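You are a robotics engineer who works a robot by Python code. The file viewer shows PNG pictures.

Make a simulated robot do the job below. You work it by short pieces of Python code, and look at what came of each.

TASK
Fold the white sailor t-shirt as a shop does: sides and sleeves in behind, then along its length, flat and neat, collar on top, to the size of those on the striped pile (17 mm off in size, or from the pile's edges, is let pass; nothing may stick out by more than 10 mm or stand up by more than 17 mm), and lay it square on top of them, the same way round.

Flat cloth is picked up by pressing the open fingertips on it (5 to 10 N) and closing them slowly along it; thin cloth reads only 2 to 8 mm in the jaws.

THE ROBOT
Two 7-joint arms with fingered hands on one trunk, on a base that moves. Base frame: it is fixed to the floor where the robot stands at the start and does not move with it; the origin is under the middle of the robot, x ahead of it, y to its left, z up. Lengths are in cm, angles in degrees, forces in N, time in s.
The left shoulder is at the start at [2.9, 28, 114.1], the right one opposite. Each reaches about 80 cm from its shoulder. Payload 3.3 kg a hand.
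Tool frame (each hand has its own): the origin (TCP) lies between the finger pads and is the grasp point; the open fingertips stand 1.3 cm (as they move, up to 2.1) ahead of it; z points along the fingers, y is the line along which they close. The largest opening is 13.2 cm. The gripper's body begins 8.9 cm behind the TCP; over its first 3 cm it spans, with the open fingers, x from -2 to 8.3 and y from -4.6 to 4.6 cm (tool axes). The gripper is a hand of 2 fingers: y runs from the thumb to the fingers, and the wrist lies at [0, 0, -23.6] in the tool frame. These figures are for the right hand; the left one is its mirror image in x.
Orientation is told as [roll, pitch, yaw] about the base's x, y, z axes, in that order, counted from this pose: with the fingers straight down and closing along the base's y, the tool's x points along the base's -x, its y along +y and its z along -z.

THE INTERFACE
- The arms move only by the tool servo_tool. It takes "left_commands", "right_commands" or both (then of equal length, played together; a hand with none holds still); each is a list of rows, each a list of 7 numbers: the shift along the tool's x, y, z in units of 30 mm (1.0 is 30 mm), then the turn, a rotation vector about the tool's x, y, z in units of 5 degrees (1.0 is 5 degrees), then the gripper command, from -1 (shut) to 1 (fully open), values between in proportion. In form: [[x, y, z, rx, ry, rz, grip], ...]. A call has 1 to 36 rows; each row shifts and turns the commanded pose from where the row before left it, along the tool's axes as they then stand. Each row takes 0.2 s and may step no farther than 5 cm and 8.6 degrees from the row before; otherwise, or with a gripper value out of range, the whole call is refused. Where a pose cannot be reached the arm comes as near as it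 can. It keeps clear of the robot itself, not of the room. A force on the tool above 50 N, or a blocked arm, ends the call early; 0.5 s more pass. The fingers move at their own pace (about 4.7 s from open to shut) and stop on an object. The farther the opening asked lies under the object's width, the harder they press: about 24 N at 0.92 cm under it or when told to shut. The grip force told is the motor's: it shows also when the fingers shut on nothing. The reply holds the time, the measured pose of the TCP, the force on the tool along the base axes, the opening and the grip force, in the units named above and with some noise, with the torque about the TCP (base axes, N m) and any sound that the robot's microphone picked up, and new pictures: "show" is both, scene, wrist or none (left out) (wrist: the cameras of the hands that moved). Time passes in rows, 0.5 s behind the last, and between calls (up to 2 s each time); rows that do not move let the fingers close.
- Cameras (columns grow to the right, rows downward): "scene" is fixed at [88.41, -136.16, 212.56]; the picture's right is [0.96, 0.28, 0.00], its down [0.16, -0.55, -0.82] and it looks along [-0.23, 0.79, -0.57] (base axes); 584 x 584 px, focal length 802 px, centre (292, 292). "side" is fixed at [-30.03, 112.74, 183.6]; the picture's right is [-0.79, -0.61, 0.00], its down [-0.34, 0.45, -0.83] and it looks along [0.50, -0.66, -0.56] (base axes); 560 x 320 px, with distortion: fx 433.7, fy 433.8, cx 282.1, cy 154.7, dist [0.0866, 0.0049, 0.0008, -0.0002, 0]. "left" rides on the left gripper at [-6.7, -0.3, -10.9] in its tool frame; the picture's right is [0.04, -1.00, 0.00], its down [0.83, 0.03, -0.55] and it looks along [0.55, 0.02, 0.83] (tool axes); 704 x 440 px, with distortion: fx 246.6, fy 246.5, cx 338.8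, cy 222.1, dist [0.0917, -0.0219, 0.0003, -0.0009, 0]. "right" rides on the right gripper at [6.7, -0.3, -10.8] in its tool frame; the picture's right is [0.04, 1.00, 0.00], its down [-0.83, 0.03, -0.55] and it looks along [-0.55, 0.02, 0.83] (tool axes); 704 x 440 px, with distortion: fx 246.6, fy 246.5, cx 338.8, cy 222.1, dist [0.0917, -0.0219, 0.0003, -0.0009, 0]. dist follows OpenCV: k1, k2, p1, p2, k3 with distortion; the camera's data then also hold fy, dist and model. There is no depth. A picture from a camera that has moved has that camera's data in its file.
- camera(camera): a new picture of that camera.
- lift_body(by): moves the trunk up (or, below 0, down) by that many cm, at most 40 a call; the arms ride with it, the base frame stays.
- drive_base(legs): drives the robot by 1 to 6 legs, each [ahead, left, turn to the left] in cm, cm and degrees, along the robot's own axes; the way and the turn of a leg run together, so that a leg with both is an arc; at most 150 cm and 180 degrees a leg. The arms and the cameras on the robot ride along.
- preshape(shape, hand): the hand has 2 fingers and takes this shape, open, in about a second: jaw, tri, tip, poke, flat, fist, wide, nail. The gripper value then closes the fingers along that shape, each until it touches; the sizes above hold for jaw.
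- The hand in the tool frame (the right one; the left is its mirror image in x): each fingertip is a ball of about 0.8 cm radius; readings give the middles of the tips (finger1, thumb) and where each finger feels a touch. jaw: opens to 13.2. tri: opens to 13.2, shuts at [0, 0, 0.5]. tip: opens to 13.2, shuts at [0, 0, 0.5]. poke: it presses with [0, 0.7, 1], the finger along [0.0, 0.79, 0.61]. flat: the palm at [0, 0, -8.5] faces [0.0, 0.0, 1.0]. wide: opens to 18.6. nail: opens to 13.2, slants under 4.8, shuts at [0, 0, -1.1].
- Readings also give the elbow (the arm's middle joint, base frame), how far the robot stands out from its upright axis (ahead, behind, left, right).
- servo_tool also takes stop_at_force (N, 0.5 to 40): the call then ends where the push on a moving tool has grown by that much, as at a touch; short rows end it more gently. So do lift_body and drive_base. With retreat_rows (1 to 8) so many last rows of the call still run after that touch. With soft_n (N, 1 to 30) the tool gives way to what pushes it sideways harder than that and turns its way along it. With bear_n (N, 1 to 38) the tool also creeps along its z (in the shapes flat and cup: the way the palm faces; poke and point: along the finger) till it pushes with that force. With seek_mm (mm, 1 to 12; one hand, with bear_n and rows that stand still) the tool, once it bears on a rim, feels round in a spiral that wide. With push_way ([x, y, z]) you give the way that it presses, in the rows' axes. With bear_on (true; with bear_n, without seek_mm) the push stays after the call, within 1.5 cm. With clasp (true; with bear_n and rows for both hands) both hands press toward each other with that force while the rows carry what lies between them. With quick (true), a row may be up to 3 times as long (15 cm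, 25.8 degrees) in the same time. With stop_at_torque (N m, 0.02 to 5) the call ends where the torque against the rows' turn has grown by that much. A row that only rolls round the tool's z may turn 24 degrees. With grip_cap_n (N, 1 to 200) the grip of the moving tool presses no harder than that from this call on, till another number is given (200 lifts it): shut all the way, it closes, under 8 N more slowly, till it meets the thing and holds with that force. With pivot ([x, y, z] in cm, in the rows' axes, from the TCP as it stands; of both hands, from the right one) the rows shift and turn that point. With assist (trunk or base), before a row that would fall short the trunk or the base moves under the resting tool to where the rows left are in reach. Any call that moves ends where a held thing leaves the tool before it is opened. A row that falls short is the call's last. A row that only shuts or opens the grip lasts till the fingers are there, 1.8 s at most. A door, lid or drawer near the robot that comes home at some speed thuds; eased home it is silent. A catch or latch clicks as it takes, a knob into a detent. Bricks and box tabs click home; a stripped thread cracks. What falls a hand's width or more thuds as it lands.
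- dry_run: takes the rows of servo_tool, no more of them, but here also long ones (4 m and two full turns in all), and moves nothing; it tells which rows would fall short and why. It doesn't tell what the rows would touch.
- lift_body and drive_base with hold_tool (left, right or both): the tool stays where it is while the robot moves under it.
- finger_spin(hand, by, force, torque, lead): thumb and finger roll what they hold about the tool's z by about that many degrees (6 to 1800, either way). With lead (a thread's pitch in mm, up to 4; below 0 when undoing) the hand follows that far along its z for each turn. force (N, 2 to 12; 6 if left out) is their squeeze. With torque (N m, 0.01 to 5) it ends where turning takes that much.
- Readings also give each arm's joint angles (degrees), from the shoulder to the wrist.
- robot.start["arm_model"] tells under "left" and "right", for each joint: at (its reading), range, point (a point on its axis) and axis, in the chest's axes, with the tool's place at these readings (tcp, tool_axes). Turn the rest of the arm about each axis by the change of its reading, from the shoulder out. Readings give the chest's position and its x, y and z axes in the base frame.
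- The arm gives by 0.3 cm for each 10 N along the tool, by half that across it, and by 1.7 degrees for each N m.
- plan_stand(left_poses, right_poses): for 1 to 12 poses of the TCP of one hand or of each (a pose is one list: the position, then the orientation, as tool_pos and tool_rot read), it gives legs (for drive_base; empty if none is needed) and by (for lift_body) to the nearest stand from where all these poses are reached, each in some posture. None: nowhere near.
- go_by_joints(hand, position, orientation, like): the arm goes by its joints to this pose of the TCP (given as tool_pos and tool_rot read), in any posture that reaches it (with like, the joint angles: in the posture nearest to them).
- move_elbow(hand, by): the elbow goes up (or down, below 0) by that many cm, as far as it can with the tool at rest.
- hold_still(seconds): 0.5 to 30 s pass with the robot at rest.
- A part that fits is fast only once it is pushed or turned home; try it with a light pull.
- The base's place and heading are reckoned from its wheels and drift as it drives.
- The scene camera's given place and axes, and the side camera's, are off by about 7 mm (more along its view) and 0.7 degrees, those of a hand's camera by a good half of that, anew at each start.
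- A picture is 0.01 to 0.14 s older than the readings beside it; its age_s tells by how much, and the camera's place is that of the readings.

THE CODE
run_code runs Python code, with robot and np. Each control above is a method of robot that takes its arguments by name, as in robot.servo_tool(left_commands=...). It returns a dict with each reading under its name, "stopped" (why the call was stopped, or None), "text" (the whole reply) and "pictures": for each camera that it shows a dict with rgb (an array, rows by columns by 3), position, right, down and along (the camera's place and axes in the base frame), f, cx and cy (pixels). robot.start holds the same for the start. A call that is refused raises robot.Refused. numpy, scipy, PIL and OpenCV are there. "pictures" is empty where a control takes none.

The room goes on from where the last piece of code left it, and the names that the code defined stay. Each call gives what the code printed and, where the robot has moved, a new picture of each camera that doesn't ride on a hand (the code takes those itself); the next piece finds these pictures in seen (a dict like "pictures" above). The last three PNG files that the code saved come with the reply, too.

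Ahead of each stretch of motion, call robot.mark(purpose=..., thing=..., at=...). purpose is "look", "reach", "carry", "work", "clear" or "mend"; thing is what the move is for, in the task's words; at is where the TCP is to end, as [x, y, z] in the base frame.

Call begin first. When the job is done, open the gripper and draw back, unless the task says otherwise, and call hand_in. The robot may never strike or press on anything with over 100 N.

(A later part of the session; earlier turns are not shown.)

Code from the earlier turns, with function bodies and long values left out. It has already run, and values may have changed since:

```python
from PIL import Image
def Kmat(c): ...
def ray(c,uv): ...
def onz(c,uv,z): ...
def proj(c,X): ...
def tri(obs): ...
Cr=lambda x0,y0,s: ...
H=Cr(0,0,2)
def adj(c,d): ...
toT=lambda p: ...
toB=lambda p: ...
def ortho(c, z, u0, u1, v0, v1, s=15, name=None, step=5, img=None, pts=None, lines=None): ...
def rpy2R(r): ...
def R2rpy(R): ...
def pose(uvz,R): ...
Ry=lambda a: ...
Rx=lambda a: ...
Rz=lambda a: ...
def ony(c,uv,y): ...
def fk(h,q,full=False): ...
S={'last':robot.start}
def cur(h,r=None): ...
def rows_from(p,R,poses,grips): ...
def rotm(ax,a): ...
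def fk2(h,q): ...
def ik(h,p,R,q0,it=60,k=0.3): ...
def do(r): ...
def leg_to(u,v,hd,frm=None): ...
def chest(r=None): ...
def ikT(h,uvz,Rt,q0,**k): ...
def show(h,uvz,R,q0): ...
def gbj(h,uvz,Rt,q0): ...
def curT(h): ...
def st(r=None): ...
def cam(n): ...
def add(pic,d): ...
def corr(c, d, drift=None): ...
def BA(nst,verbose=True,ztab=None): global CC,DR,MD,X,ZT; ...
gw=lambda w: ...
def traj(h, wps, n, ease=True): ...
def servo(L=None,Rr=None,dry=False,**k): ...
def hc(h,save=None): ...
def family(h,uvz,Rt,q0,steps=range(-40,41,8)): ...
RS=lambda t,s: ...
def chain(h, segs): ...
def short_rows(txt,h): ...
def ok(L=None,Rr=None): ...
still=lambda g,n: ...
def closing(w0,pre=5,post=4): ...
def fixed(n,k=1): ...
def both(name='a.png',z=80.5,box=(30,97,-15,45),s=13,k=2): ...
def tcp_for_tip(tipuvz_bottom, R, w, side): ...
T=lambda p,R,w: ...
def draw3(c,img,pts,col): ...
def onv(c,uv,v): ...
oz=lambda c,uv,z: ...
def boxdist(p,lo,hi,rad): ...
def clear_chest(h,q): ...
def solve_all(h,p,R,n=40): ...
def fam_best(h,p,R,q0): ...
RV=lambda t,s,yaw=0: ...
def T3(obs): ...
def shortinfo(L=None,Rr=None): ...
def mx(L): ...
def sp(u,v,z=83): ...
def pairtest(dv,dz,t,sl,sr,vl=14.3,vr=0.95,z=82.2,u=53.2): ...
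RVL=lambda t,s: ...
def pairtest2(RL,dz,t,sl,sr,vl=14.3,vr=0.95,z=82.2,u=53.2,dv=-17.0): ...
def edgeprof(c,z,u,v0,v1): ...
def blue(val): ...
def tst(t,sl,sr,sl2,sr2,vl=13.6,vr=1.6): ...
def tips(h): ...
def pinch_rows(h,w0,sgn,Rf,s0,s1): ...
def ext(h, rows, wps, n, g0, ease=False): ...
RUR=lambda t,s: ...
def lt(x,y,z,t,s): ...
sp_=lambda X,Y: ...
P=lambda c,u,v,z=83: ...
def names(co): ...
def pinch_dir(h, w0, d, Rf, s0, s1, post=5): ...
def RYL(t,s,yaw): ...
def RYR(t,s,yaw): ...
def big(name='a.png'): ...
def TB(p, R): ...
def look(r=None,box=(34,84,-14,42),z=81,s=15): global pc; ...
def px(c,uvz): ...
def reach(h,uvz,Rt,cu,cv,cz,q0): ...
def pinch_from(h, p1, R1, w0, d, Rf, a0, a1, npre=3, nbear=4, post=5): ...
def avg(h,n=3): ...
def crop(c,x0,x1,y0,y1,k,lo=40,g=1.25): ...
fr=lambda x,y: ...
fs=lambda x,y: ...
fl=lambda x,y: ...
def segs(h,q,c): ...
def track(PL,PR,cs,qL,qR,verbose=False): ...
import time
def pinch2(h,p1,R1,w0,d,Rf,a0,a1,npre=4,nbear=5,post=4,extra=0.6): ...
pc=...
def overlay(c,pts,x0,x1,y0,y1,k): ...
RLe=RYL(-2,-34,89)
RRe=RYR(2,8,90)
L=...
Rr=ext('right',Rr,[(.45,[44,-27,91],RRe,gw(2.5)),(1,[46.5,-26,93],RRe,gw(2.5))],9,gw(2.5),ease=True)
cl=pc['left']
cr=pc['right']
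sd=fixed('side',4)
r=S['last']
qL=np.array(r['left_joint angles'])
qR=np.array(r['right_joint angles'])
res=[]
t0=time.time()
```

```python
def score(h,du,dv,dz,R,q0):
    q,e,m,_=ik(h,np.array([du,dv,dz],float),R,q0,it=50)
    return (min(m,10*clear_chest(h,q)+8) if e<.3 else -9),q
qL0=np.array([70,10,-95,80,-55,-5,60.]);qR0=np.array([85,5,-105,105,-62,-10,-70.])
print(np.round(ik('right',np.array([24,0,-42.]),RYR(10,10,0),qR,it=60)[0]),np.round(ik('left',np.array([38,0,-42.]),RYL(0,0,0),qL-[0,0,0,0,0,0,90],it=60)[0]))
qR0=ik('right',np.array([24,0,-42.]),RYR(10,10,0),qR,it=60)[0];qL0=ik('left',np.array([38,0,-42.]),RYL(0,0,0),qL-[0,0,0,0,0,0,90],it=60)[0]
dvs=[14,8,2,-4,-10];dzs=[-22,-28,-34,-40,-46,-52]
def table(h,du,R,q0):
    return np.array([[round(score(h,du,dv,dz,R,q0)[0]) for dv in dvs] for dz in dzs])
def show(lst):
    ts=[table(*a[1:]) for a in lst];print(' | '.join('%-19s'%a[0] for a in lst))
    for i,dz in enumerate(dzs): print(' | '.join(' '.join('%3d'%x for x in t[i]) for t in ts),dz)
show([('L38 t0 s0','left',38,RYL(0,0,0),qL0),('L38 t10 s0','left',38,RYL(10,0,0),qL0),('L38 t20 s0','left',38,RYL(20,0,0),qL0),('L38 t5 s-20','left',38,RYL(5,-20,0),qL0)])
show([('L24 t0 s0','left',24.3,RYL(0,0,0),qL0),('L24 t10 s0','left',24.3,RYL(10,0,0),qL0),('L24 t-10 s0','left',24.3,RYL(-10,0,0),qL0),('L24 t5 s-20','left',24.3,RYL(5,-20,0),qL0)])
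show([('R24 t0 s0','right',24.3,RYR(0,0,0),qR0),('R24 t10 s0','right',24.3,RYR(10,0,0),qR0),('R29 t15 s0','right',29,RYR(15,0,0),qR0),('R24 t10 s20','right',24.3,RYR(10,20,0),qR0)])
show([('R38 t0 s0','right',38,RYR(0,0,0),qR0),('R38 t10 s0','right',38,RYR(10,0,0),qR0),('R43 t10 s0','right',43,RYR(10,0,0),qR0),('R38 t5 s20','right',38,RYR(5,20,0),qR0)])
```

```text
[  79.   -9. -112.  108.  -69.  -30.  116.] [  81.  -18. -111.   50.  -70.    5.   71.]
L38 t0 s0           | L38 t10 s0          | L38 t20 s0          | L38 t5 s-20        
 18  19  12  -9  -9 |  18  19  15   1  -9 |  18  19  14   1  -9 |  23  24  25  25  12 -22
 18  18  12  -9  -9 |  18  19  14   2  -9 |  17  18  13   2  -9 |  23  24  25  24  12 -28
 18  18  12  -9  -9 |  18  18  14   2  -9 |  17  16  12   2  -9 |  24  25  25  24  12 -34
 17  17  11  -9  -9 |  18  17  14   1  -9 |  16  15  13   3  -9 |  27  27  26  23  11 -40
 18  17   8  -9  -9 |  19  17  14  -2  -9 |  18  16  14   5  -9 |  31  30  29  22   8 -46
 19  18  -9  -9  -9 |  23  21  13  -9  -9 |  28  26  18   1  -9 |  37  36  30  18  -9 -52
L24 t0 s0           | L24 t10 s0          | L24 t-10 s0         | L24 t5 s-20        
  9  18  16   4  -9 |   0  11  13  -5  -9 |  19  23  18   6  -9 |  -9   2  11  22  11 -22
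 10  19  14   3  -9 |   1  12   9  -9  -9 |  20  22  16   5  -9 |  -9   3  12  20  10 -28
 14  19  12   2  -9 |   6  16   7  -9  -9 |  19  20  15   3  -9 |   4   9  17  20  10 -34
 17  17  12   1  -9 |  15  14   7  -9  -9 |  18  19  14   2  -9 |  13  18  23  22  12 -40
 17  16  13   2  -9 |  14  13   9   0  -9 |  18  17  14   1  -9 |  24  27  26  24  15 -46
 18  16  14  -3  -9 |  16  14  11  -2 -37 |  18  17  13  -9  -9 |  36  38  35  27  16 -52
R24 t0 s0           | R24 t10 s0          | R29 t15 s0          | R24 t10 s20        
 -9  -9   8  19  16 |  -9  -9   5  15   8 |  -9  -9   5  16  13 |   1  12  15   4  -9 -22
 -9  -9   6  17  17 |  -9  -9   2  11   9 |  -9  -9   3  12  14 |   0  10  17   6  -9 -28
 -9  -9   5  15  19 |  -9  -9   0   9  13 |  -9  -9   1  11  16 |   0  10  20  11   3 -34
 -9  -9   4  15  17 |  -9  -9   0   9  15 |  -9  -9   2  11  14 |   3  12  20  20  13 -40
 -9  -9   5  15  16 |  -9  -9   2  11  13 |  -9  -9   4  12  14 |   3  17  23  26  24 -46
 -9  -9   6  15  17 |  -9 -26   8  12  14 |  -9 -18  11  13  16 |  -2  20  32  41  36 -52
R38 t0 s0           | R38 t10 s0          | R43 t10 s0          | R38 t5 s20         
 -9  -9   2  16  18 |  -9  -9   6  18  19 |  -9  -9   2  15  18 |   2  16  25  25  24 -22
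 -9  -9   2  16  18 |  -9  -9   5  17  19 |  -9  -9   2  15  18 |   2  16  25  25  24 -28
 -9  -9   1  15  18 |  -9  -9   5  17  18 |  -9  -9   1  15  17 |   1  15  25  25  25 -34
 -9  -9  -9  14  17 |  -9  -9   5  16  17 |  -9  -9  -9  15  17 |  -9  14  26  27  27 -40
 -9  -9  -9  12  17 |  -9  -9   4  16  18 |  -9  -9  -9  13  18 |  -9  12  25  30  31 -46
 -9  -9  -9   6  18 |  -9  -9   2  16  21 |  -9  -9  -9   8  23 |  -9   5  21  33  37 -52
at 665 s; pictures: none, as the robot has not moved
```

```python
RCL=lambda yaw,lean,tilt=0:Rz(yaw)@RYL(lean,tilt,0)
RCR=lambda yaw,lean,tilt=0:Rz(yaw)@RYR(lean,tilt,0)
print(RCL(-30,20)[:,2],RCL(-30,20)[:,1],RCR(30,20)[:,2],RCR(30,20)[:,1])
res=[];t0=time.time()
for ln,lf in[(20,15),(15,10),(25,20),(20,5)]:
    for cu in(23.5,20,17):
      for cv0 in(11,8):
        for cz in(126,132):
            PL=[([61.5,10,81.3],RCL(-30,lf)),([61.5,7,92],RYL(5,-14,-15)),([61.5,3,103],RYL(2,-22,0)),([61.5,-20,103],RYL(2,-22,0)),([61.5,-26,97],RYL(2,-24,15)),([61.5,-29.5,89.3],RYL(2,-24,30))]
            PR=[([47.8,10,81.3],RCR(30,ln)),([47.8,7,92],RYR(10,10,15)),([47.8,3,103],RYR(5,8,0)),([47.8,-20,103],RYR(5,8,0)),([47.8,-26,97],RYR(5,8,-15)),([47.8,-29.5,89.3],RYR(5,10,-30))]
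            cs=[(cu,cv0,cz)]*3+[(cu,-19.5,cz)]*3
            o=track(PL,PR,cs,qL0,qR0)[0]
            sc_=min(o[1],o[4],10*o[2]+8,10*o[5]+8,10*o[6]+8)-10*(o[0]+o[3])
            res.append((round(sc_),ln,lf,cu,cv0,cz,o))
res.sort(key=lambda a:-a[0])
for x in res[:12]:print(x)
_,ln,lf,cu,cv0,cz,_=res[0]
PL[0]=([61.5,10,81.3],RCL(-30,lf));PR[0]=([47.8,10,81.3],RCR(30,ln))
track(PL,PR,[(cu,cv0,cz)]*3+[(cu,-19.5,cz)]*3,qL0,qR0,True);print(S['last']['stands out'])
```

```text
[ 0.3  -0.17 -0.94] [-0.5  -0.87 -0.  ] [ 0.3   0.17 -0.94] [-0.5   0.87  0.  ]
(12, 20, 15, 23.5, 8, 132, array([ 0. , 12.3,  1.2,  0. , 15.2,  0.9,  1.2]))
(12, 15, 10, 23.5, 8, 132, array([ 0. , 12.3,  1.2,  0. , 14.7,  1.6,  1.2]))
(12, 20, 5, 23.5, 8, 132, array([ 0. , 12. ,  1.1,  0. , 15.2,  0.9,  1.2]))
(11, 20, 15, 23.5, 11, 132, array([ 0. , 12.3,  1.2,  0. , 10.8,  0.9,  1.2]))
(11, 15, 10, 23.5, 11, 132, array([ 0. , 11.3,  0.9,  0. , 10.8,  2.2,  1.2]))
(10, 20, 15, 20, 11, 126, array([ 0. , 10.1,  1. ,  0. , 15.1,  2.6,  1.2]))
(10, 20, 15, 20, 8, 126, array([ 0. , 10.1,  1. ,  0. , 13.6,  1.8,  1.2]))
(10, 15, 10, 20, 11, 126, array([ 0. ,  9.9,  0.9,  0. , 15.5,  2.4,  1.2]))
(10, 15, 10, 20, 8, 126, array([ 0. , 10.1,  1. ,  0. , 11.9,  1.6,  1.2]))
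(10, 25, 20, 20, 11, 126, array([ 0. , 10.1,  1. ,  0. , 14.5,  2.7,  1.2]))
(10, 25, 20, 20, 8, 126, array([ 0. , 10.1,  1. ,  0. , 13.2,  2. ,  1.2]))
(10, 20, 5, 20, 8, 126, array([ 0. , 10.1,  1. ,  0. , 13.6,  1.8,  1.2]))
[ 0.  22.7  2.6  0.  18.3  0.9  2.6] [ 60.  -0. -98.  67. -56. -32.  29.] [ 47.  -4. -99.  89. -66. -59.  50.]
[ 0.  20.8  2.9  0.  15.2  2.2  2.4] [ 79.   0. -99.  77. -63. -10.  60.] [  85.   -8. -113.  113.  -68.  -26.  104.]
[ 0.  24.   3.1  0.  16.1  3.3  1.7] [ 94.   1. -99.  84. -60.   6.  86.] [ 110.    1. -106.  128.  -62.   -2.  126.]
[ 0.  25.5  4.3  0.  15.8  2.2  1.7] [  95.   10. -100.   93.  -58.    5.   85.] [ 109.   -7. -104.  119.  -63.    0.  126.]
[ 0.  22.3  2.8  0.  18.4  3.7  1.2] [ 83.  -1. -97.  77. -58.  -2.  92.] [  97.    3. -111.  126.  -65.  -14.  135.]
[ 0.  12.3  1.2  0.  18.1  5.4  1.4] [ 68. -11. -93.  54. -56.  -8.  89.] [  77.   15. -111.  121.  -66.  -30.  131.]
[48.0, 29.0, 36.0, 35.0]
at 665 s; pictures: none, as the robot has not moved
```

```python
robot.mark(purpose='reach',thing='both shoulders of the white sailor t-shirt',at=list(map(float,toB([61.5,10,81.5]))))
r=do(robot.drive_base(legs=[leg_to(22.9,8,0)]));st();print(toT(r['chest position']),r['robot x, y, heading'])
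cl=avg('left',2);cr=avg('right',2);sd=fixed('side',3);sc=fixed('scene',3)
Image.fromarray(np.hstack([ortho(cl,81.1,42,68,-8,18,28,step=2),ortho(cr,81.1,42,68,-8,18,28,step=2)])).save('a.png')
Image.fromarray(cl['rgb']).resize((1408,880),Image.LANCZOS).save('b.png');Image.fromarray(cr['rgb']).resize((1408,880),Image.LANCZOS).save('c.png')
```

```text
t 667.1 stopped None
left [63.04  5.17 94.01] z-axis [-0.04 -0.5  -0.87] y [ 1.   -0.05 -0.01] F [ 1.2 -3.2  1.2] w 2.55 gf 0.0 q [66.2, 7.0, -75.4, 68.9, -67.1, -7.3, 138.9] tips [[0.01, 2.07, 0.5], [0.0, -2.1, 0.51]]
right [46.43  1.13 92.97] z-axis [ 0.04  0.14 -0.99] y [-1.    0.01 -0.04] F [0.02 0.1  0.  ] w 2.58 gf 0.0 q [85.9, 4.2, -110.8, 121.1, -67.4, -20.0, 24.2] tips [[0.06, 2.11, 0.45], [0.02, -2.11, 0.49]]
[ 23.5    7.61 132.49] [21.08, 11.79, 11.3]
at 667 s; pictures: scene, side, a.png, b.png, c.png
```

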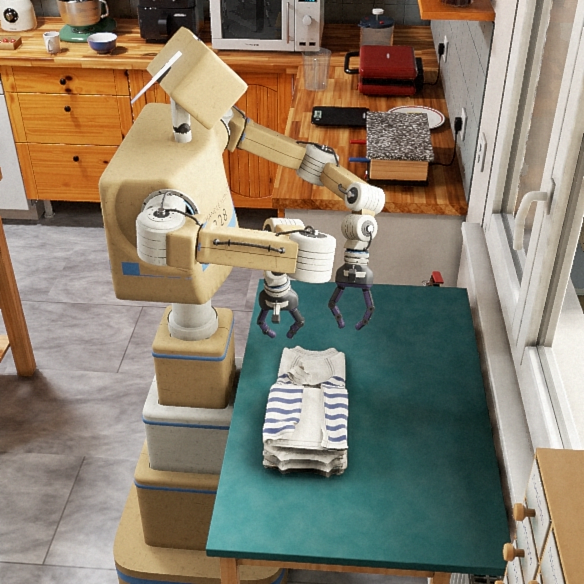

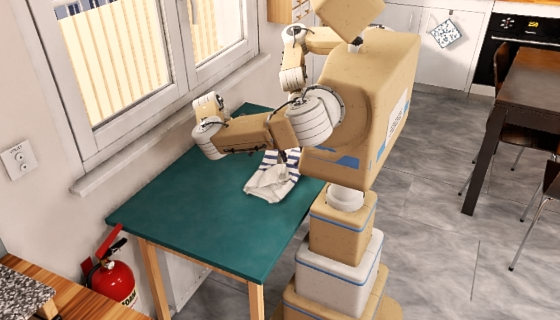

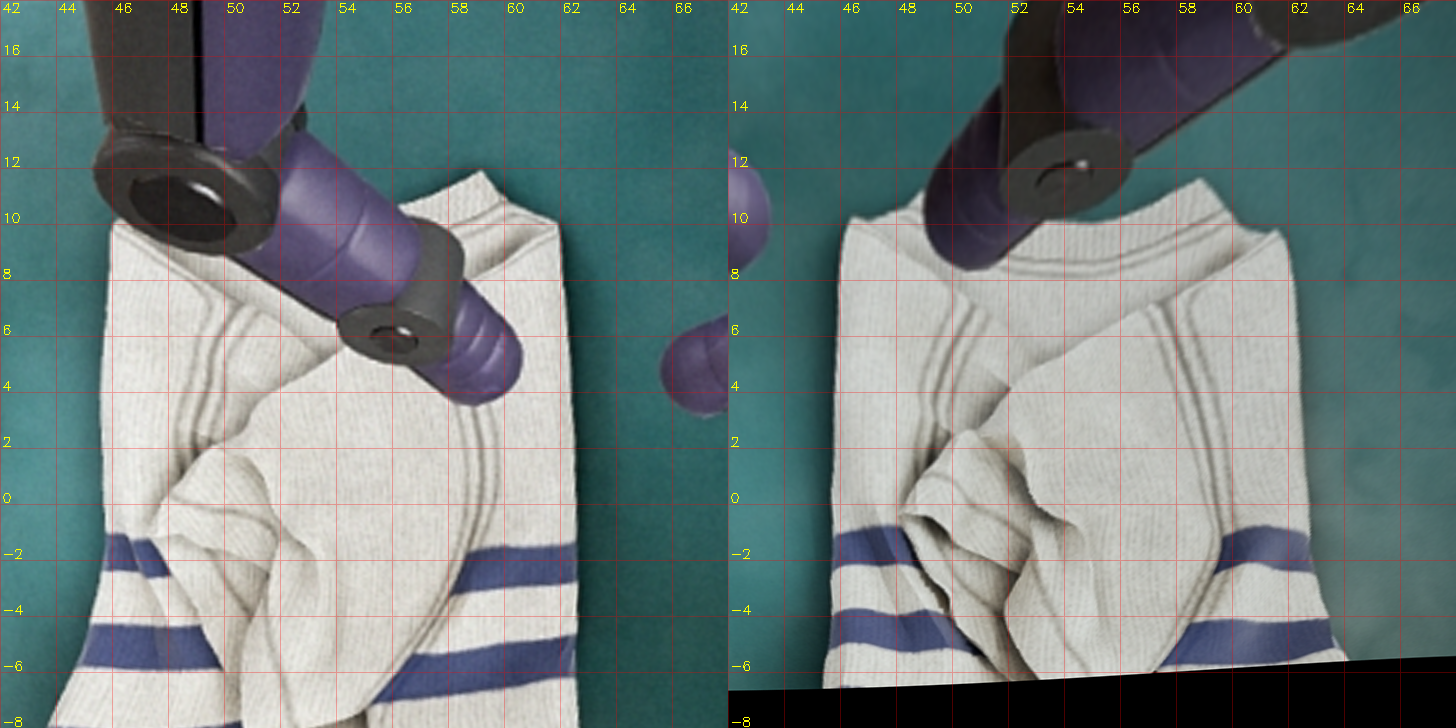

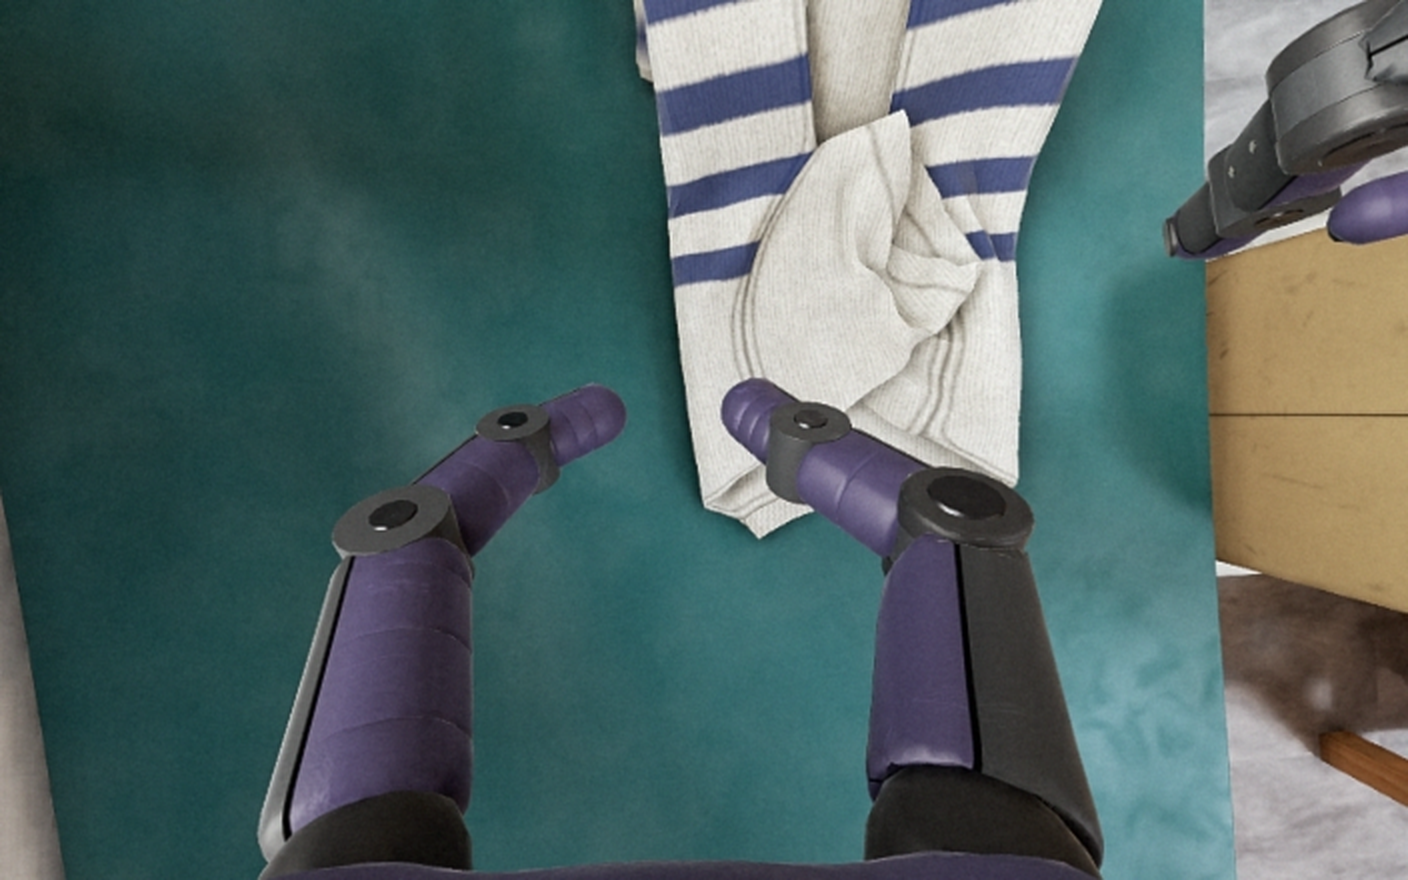

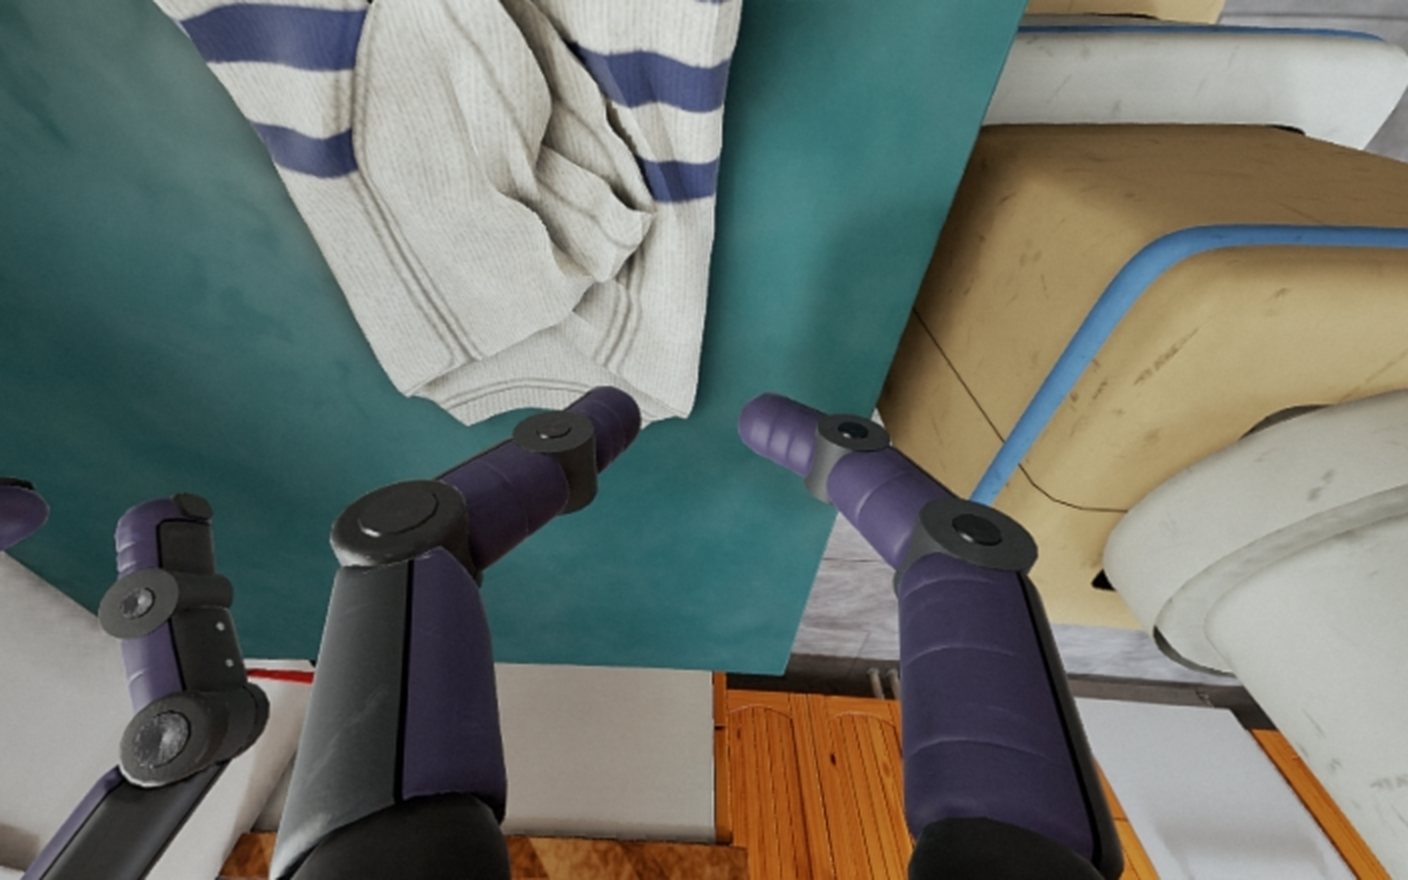

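```python
w=3.8
RLg=RCL(-25,12,-1);RRg=RCR(25,20,-1)
pLg=tcp_for_tip((59.85,7.5,82.0),RLg,w,+1);pRg=tcp_for_tip((48.25,7.75,82.0),RRg,w,-1)
print(pLg,pRg)
PL=[(pLg-[.6,1.2,1.5],RLg),([60.3,6,92],RYL(2,-18,-12)),([60.5,2,103],RYL(-2,-27,0)),([60.5,-20,103],RYL(-2,-27,0)),([60.5,-26,97],RYL(-2,-27,12)),([60.5,-28.5,89.3],RYL(-2,-27,25))]
PR=[(pRg-[-.6,1.2,1.5],RRg),([48,6,92],RYR(12,12,12)),([48,2,103],RYR(8,12,0)),([48,-20,103],RYR(8,12,0)),([48,-26,97],RYR(8,12,-12)),([48,-28.5,89.3],RYR(8,13,-25))]
track(PL,PR,[(23.5,7.6,132.5)]*3+[(23.5,-19.5,132.5)]*3,qL0,qR0,True)
n=25
L=traj('left',[(.75,pLg+[.3,.3,3.6],RCL(-17,11,-2),gw(w)),(1,pLg,RLg,gw(w))],n)
Rr=traj('right',[(.75,pRg+[-.3,-.3,3.6],RCR(29,19,-1),gw(w)),(1,pRg,RRg,gw(w))],n)
print(mx(L),mx(Rr))
Lt=ext('left',L,[(1,pLg-[.6,1.2,1.7],RLg,gw(w))],3,gw(w));Rt_=ext('right',Rr,[(1,pRg-[-.6,1.2,1.7],RRg,gw(w))],3,gw(w))
if mx(L)[1]<8.55 and ok(Lt,Rt_):
    r=servo(L,Rr,show='both');print(tips('left'),tips('right'))
    look(r,box=(36,72,-14,22),z=81,s=18)
```

```text
[60.92 10.04 83.24] [46.93 10.18 83.22]
[ 0.  19.2  2.1  0.  13.2  0.1  1.7] [ 61.  -4. -98.  64. -60. -30.  36.] [  47.   -6. -100.   87.  -71.  -61.   60.]
[ 0.  22.4  3.3  0.  16.4  2.5  2.5] [ 76.   3. -97.  79. -62.  -9.  60.] [  83.   -5. -113.  116.  -68.  -32.  107.]
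[ 0.  25.9  3.6  0.  10.7  3.8  3. ] [ 90.   4. -96.  84. -58.   7.  81.] [ 108.    4. -107.  133.  -62.  -11.  128.]
[ 0.  27.2  4.9  0.  17.7  2.5  3. ] [ 91.  14. -97.  93. -57.   7.  80.] [ 107.   -5. -105.  124.  -63.   -8.  128.]
[ 0.  24.3  3.1  0.  14.9  4.1  2.3] [ 81.   1. -96.  76. -56.   2.  85.] [  94.    5. -111.  129.  -64.  -23.  132.]
[ 0.  16.   1.7  0.  19.   4.7  2.1] [ 68.  -7. -93.  56. -54.  -2.  82.] [  73.   17. -109.  121.  -65.  -37.  124.]
(0.77, 9.38) (0.91, 5.28)
at 667 s; pictures: none, as the robot has not moved
```

```python
n=29
L=traj('left',[(.75,pLg+[.3,.3,3.6],RCL(-14,11,-3),gw(w)),(1,pLg,RLg,gw(w))],n)
Rr=traj('right',[(.75,pRg+[-.3,-.3,3.6],RCR(29,19,-1),gw(w)),(1,pRg,RRg,gw(w))],n)
print(mx(L),mx(Rr))
Lt=ext('left',L,[(1,pLg-[.6,1.2,1.7],RLg,gw(w))],3,gw(w));Rt_=ext('right',Rr,[(1,pRg-[-.6,1.2,1.7],RRg,gw(w))],3,gw(w))
if mx(L)[1]<8.55 and ok(Lt,Rt_):
    r=servo(L,Rr,show='both');print(tips('left'),tips('right'))
    look(r,box=(36,72,-14,22),z=81,s=18)
```

```text
(0.66, 7.68) (0.78, 4.56)
t 674.4 stopped None
left [60.9  10.01 83.29] z-axis [ 0.18 -0.1  -0.98] y [-0.42 -0.91  0.02] F [-1.35 -2.69  2.3 ] w 3.69 gf 0.1 q [73.9, -5.5, -116.7, 71.7, -53.2, -17.1, 52.3] tips [[0.05, 2.65, 0.5], [0.04, -2.74, 0.47]]
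right [46.94 10.23 83.19] z-axis [ 0.31  0.13 -0.94] y [-0.42  0.91 -0.02] F [ 0.27 -0.16 -0.3 ] w 3.72 gf 0.0 q [56.1, -13.0, -109.0, 88.6, -74.4, -52.6, 75.7] tips [[-0.05, 2.66, 0.55], [-0.02, -2.73, 0.48]]
[array([59.92,  7.54, 82.85]), array([62.18, 12.43, 82.8 ])] [array([46.03, 12.73, 82.64]), array([48.27,  7.83, 82.79])]
at 674 s; pictures: scene, side, a.png, b.png, c.png
```

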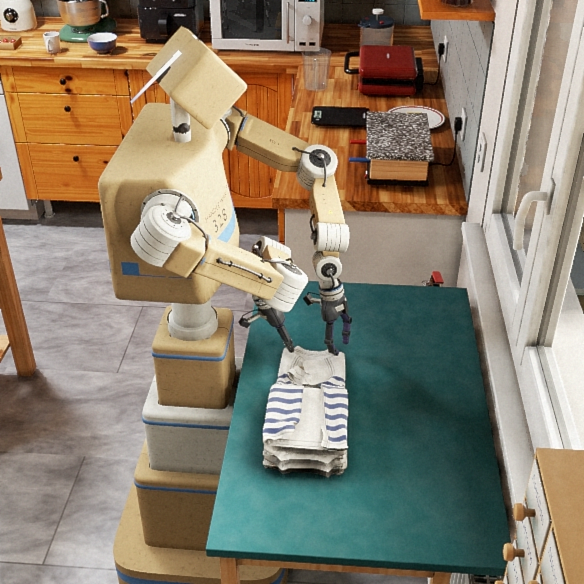

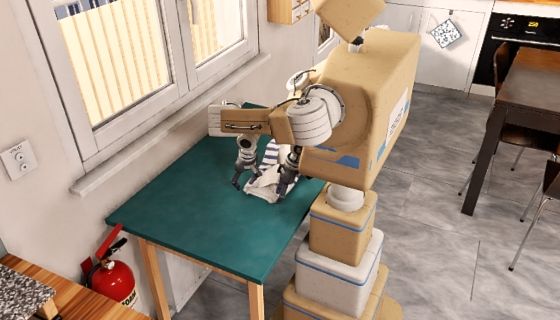

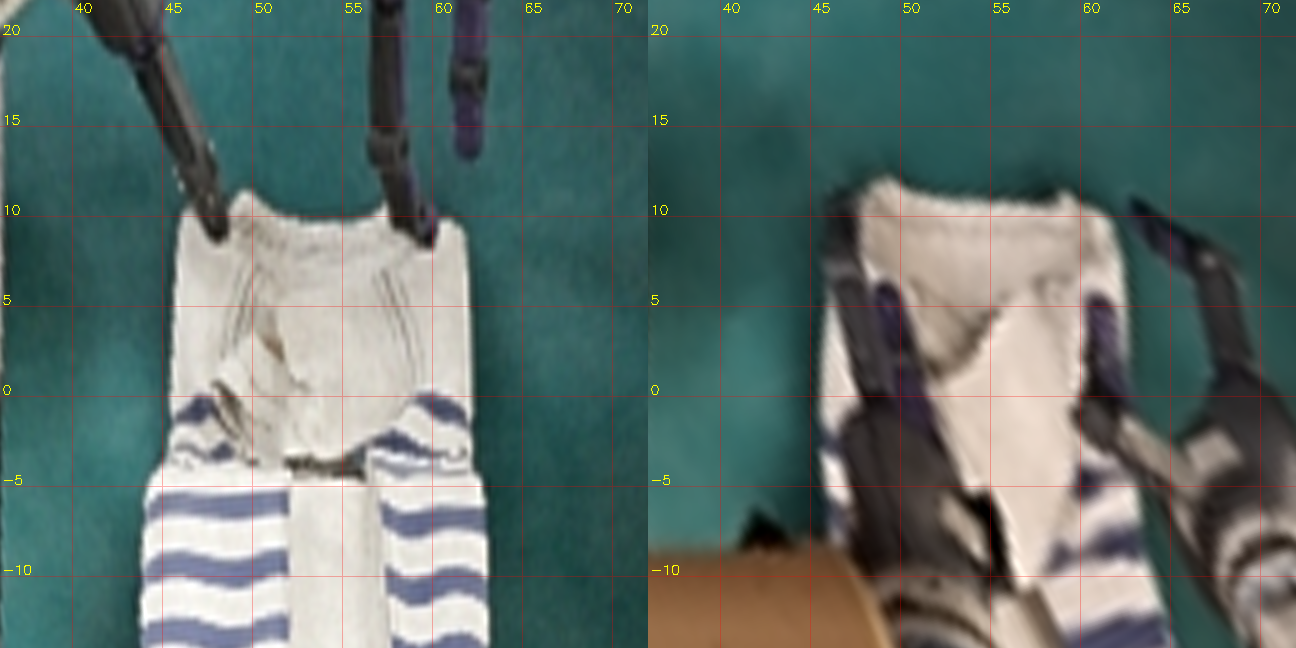

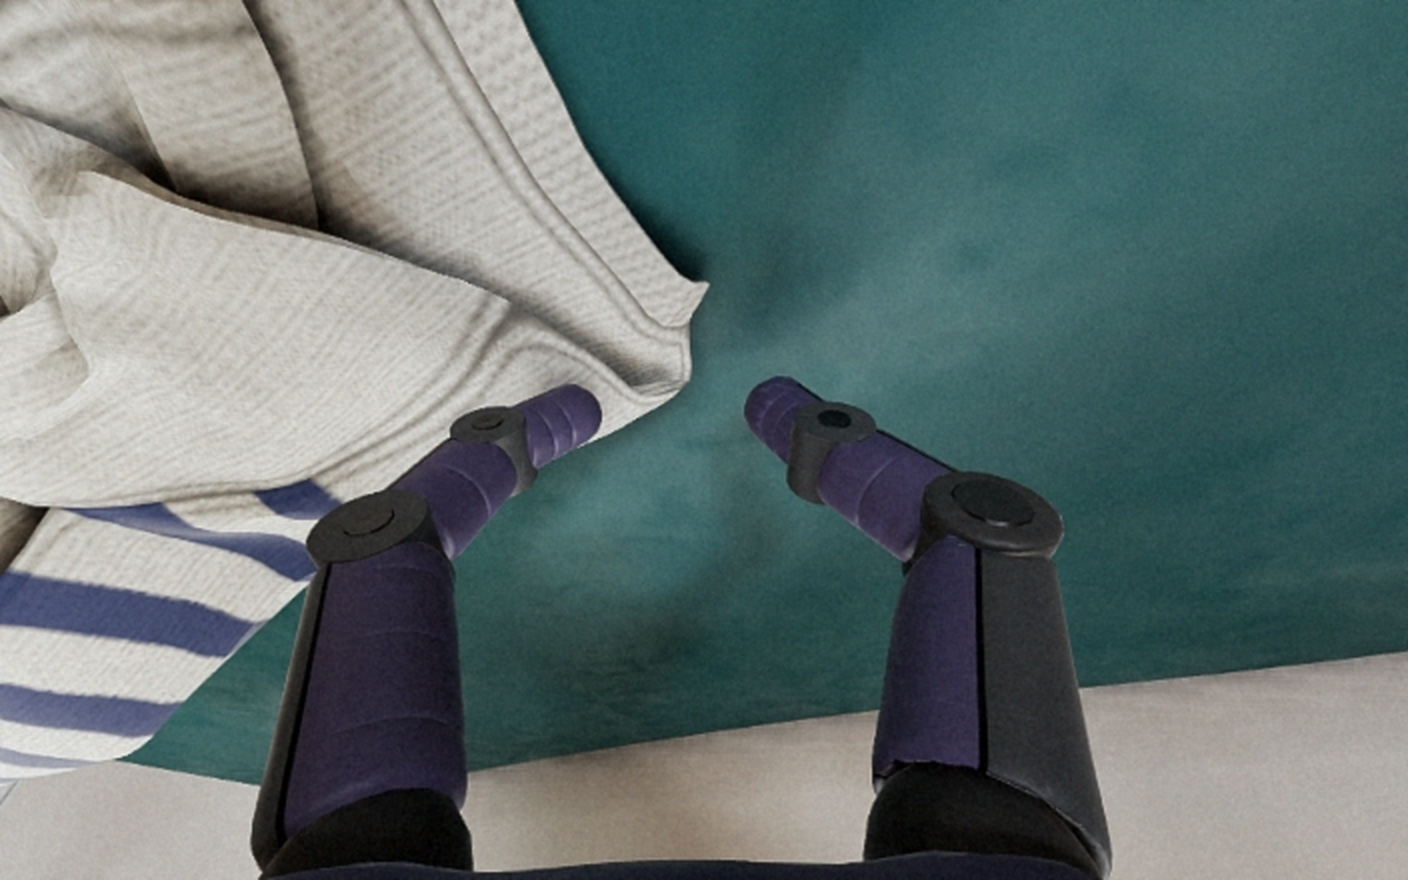

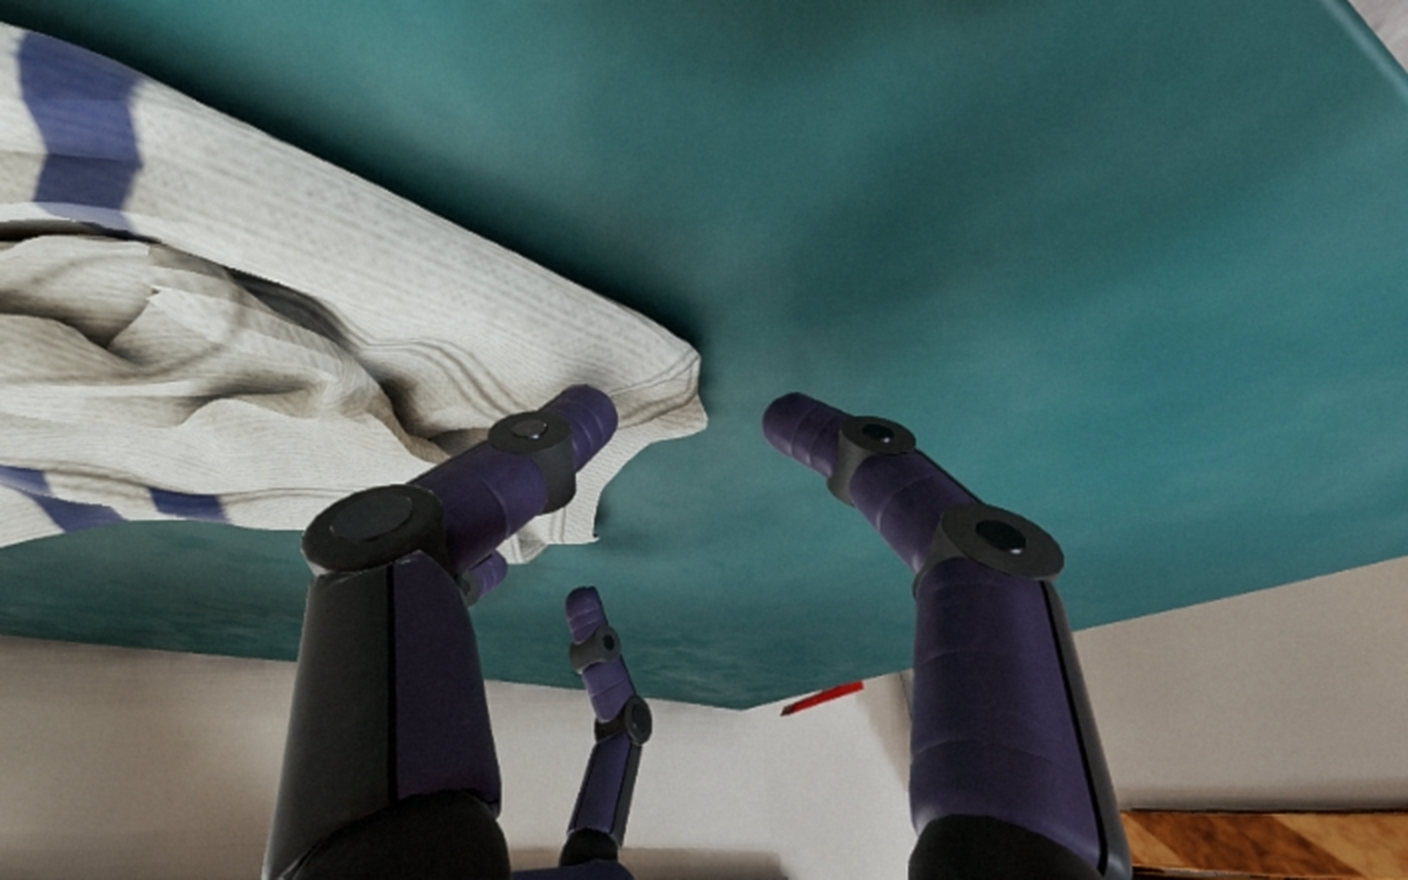

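```python
pL0,_=curT('left');pR0,_=curT('right')
L=pinch2('left',pL0+[-.1,.05,-1.25],RCL(-25,12,-1),w,[-.42,-.91,0],lambda a:RCL(-25,12,a),-1,-2.5,extra=.3)
Rr=pinch2('right',pR0+[-.15,-.1,-1.15],RCR(25,20,-.5),w,[.42,-.91,0],lambda a:RCR(25,20,a),-.5,-2,extra=.3)
print(len(L),mx(L),mx(Rr))
if ok(L,Rr):
    t0=S['last']['t']
    r=servo(L,Rr,bear_n=9.5,show='wrist')
    print(r['t']-t0,tips('left'),tips('right'))
    look(r,box=(36,72,-14,22),z=81,s=18)
```

```text
29 (0.31, 0.35) (0.29, 0.35)
t 680.3 stopped None
left [60.42  8.75 81.26] z-axis [ 0.17 -0.12 -0.98] y [-0.42 -0.91  0.04] F [-0.29  0.57 10.  ] w 0.81 gf 23.5 q [70.3, -7.8, -117.6, 65.7, -50.3, -16.4, 49.2] tips [[-0.05, 0.34, 0.14], [0.08, -0.67, 0.23]]
right [47.75  9.   81.34] z-axis [ 0.33  0.11 -0.94] y [-0.42  0.91 -0.04] F [-1.63  2.06 10.  ] w 1.02 gf 24.1 q [55.2, -10.7, -111.6, 86.9, -68.0, -53.8, 70.2] tips [[0.02, 0.68, 0.32], [0.05, -1.02, 0.22]]
left_mean force [-0.56, 0.24, 10.04]
right_mean force [-1.82, 1.41, 9.43]
5.899999999999977 [array([60.25,  8.45, 81.12]), array([60.81,  9.3 , 81.03])] [array([47.55,  9.64, 81.01]), array([48.21,  8.08, 81.15])]
at 680 s; pictures: scene, side, a.png, b.png, c.png
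```

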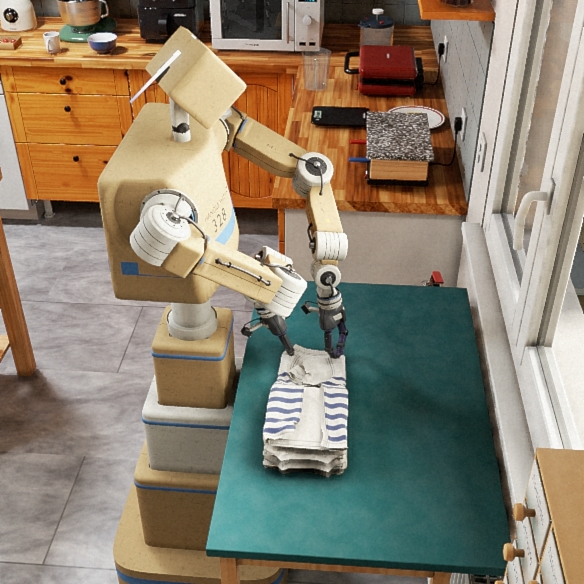

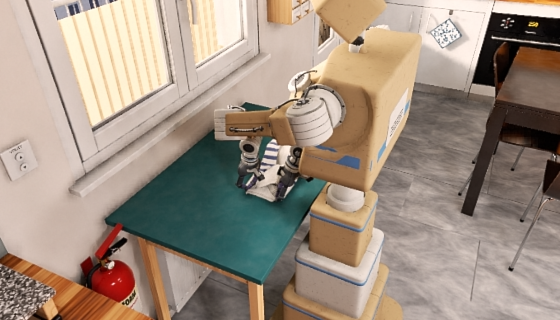

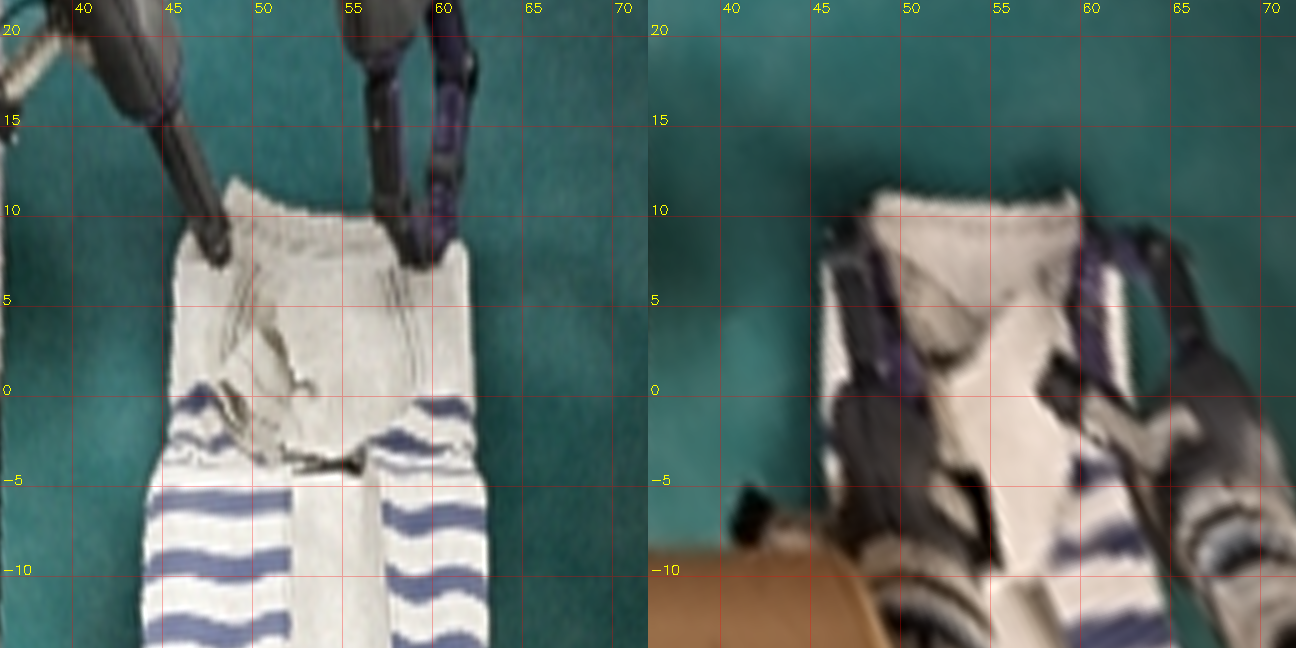

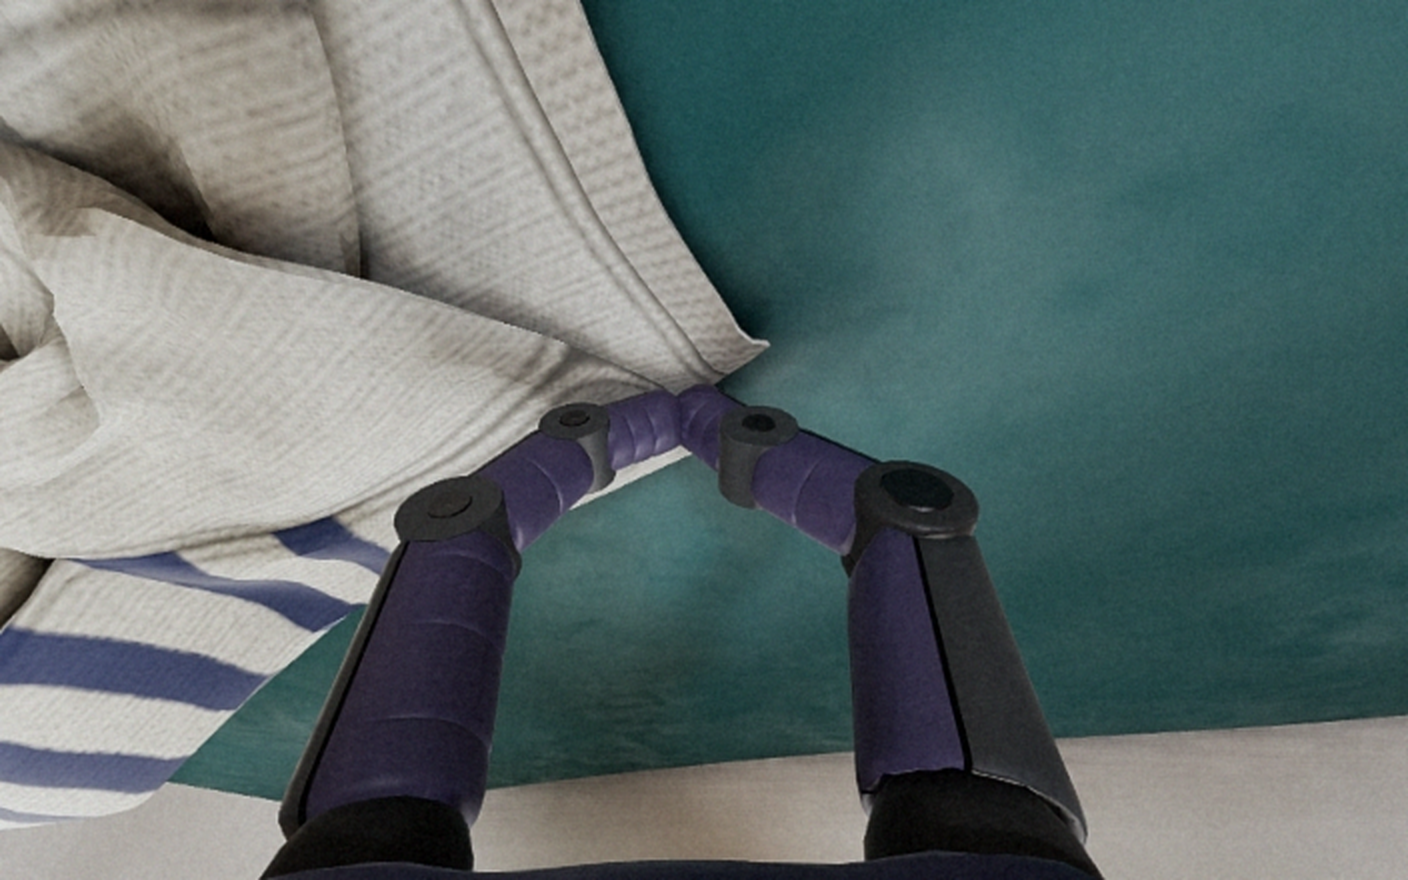

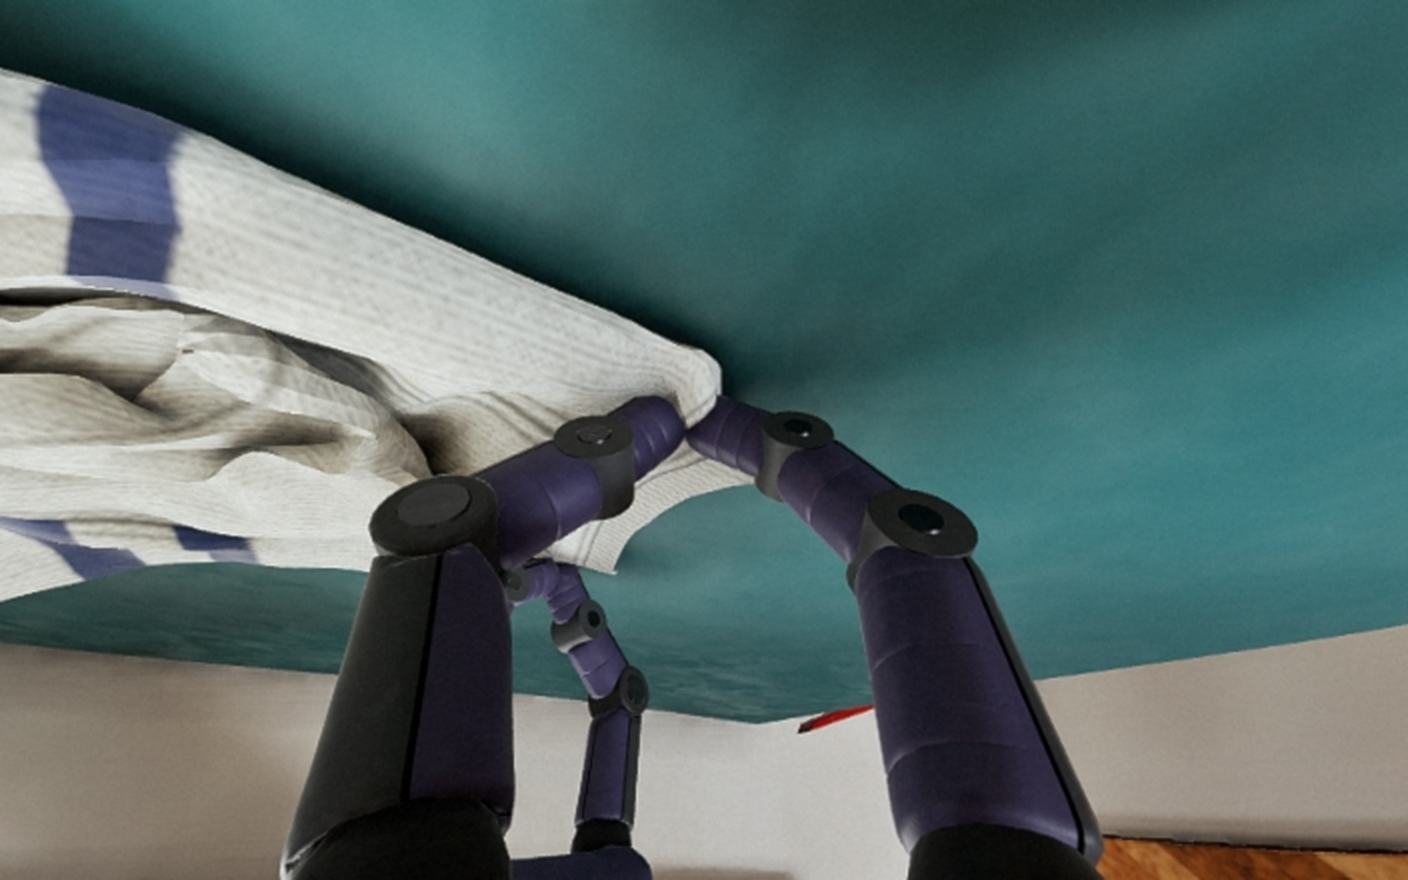

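```python
pL0,Ra=curT('left');pR0,Rb=curT('right')
L=traj('left',[(1,pL0+[0,0,2.0],Ra,-1)],5);Rr=traj('right',[(1,pR0+[0,-.1,.7],Rb,-1)],5)
if ok(L,Rr):
    robot.mark(purpose='work',thing='collar half of the white sailor t-shirt, folded over along its length',at=list(map(float,toB([60.5,-28.5,89.3]))))
    r=servo(L,Rr,show='wrist');print(tips('left'),tips('right'))
    look(r,box=(36,72,-14,22),z=81,s=18)
```

```text
t 681.6 stopped stopped in row 5 (left hand): the held thing left the tool; the commanded pose is now the measured one
left [60.34  8.59 83.03] z-axis [ 0.17 -0.12 -0.98] y [-0.42 -0.91  0.04] F [-1.04 -3.16  2.8 ] w 0.0 gf 4.2 q [72.6, -6.5, -115.6, 70.1, -52.8, -17.2, 51.5] tips [[0.03, 0.59, 0.54], [0.02, -0.73, 0.48]]
right [47.82  8.68 81.72] z-axis [ 0.33  0.11 -0.94] y [-0.42  0.91 -0.04] F [0.  0.  0.2] w 0.93 gf 24.3 q [55.5, -10.3, -111.0, 88.1, -69.8, -53.9, 71.6] tips [[0.02, 0.68, 0.32], [0.05, -1.02, 0.22]]
[array([60.21,  7.98, 82.53]), array([60.75,  9.19, 82.54])] [array([47.62,  9.32, 81.39]), array([48.28,  7.76, 81.53])]
at 682 s; pictures: scene, side, a.png, b.png, c.png
```

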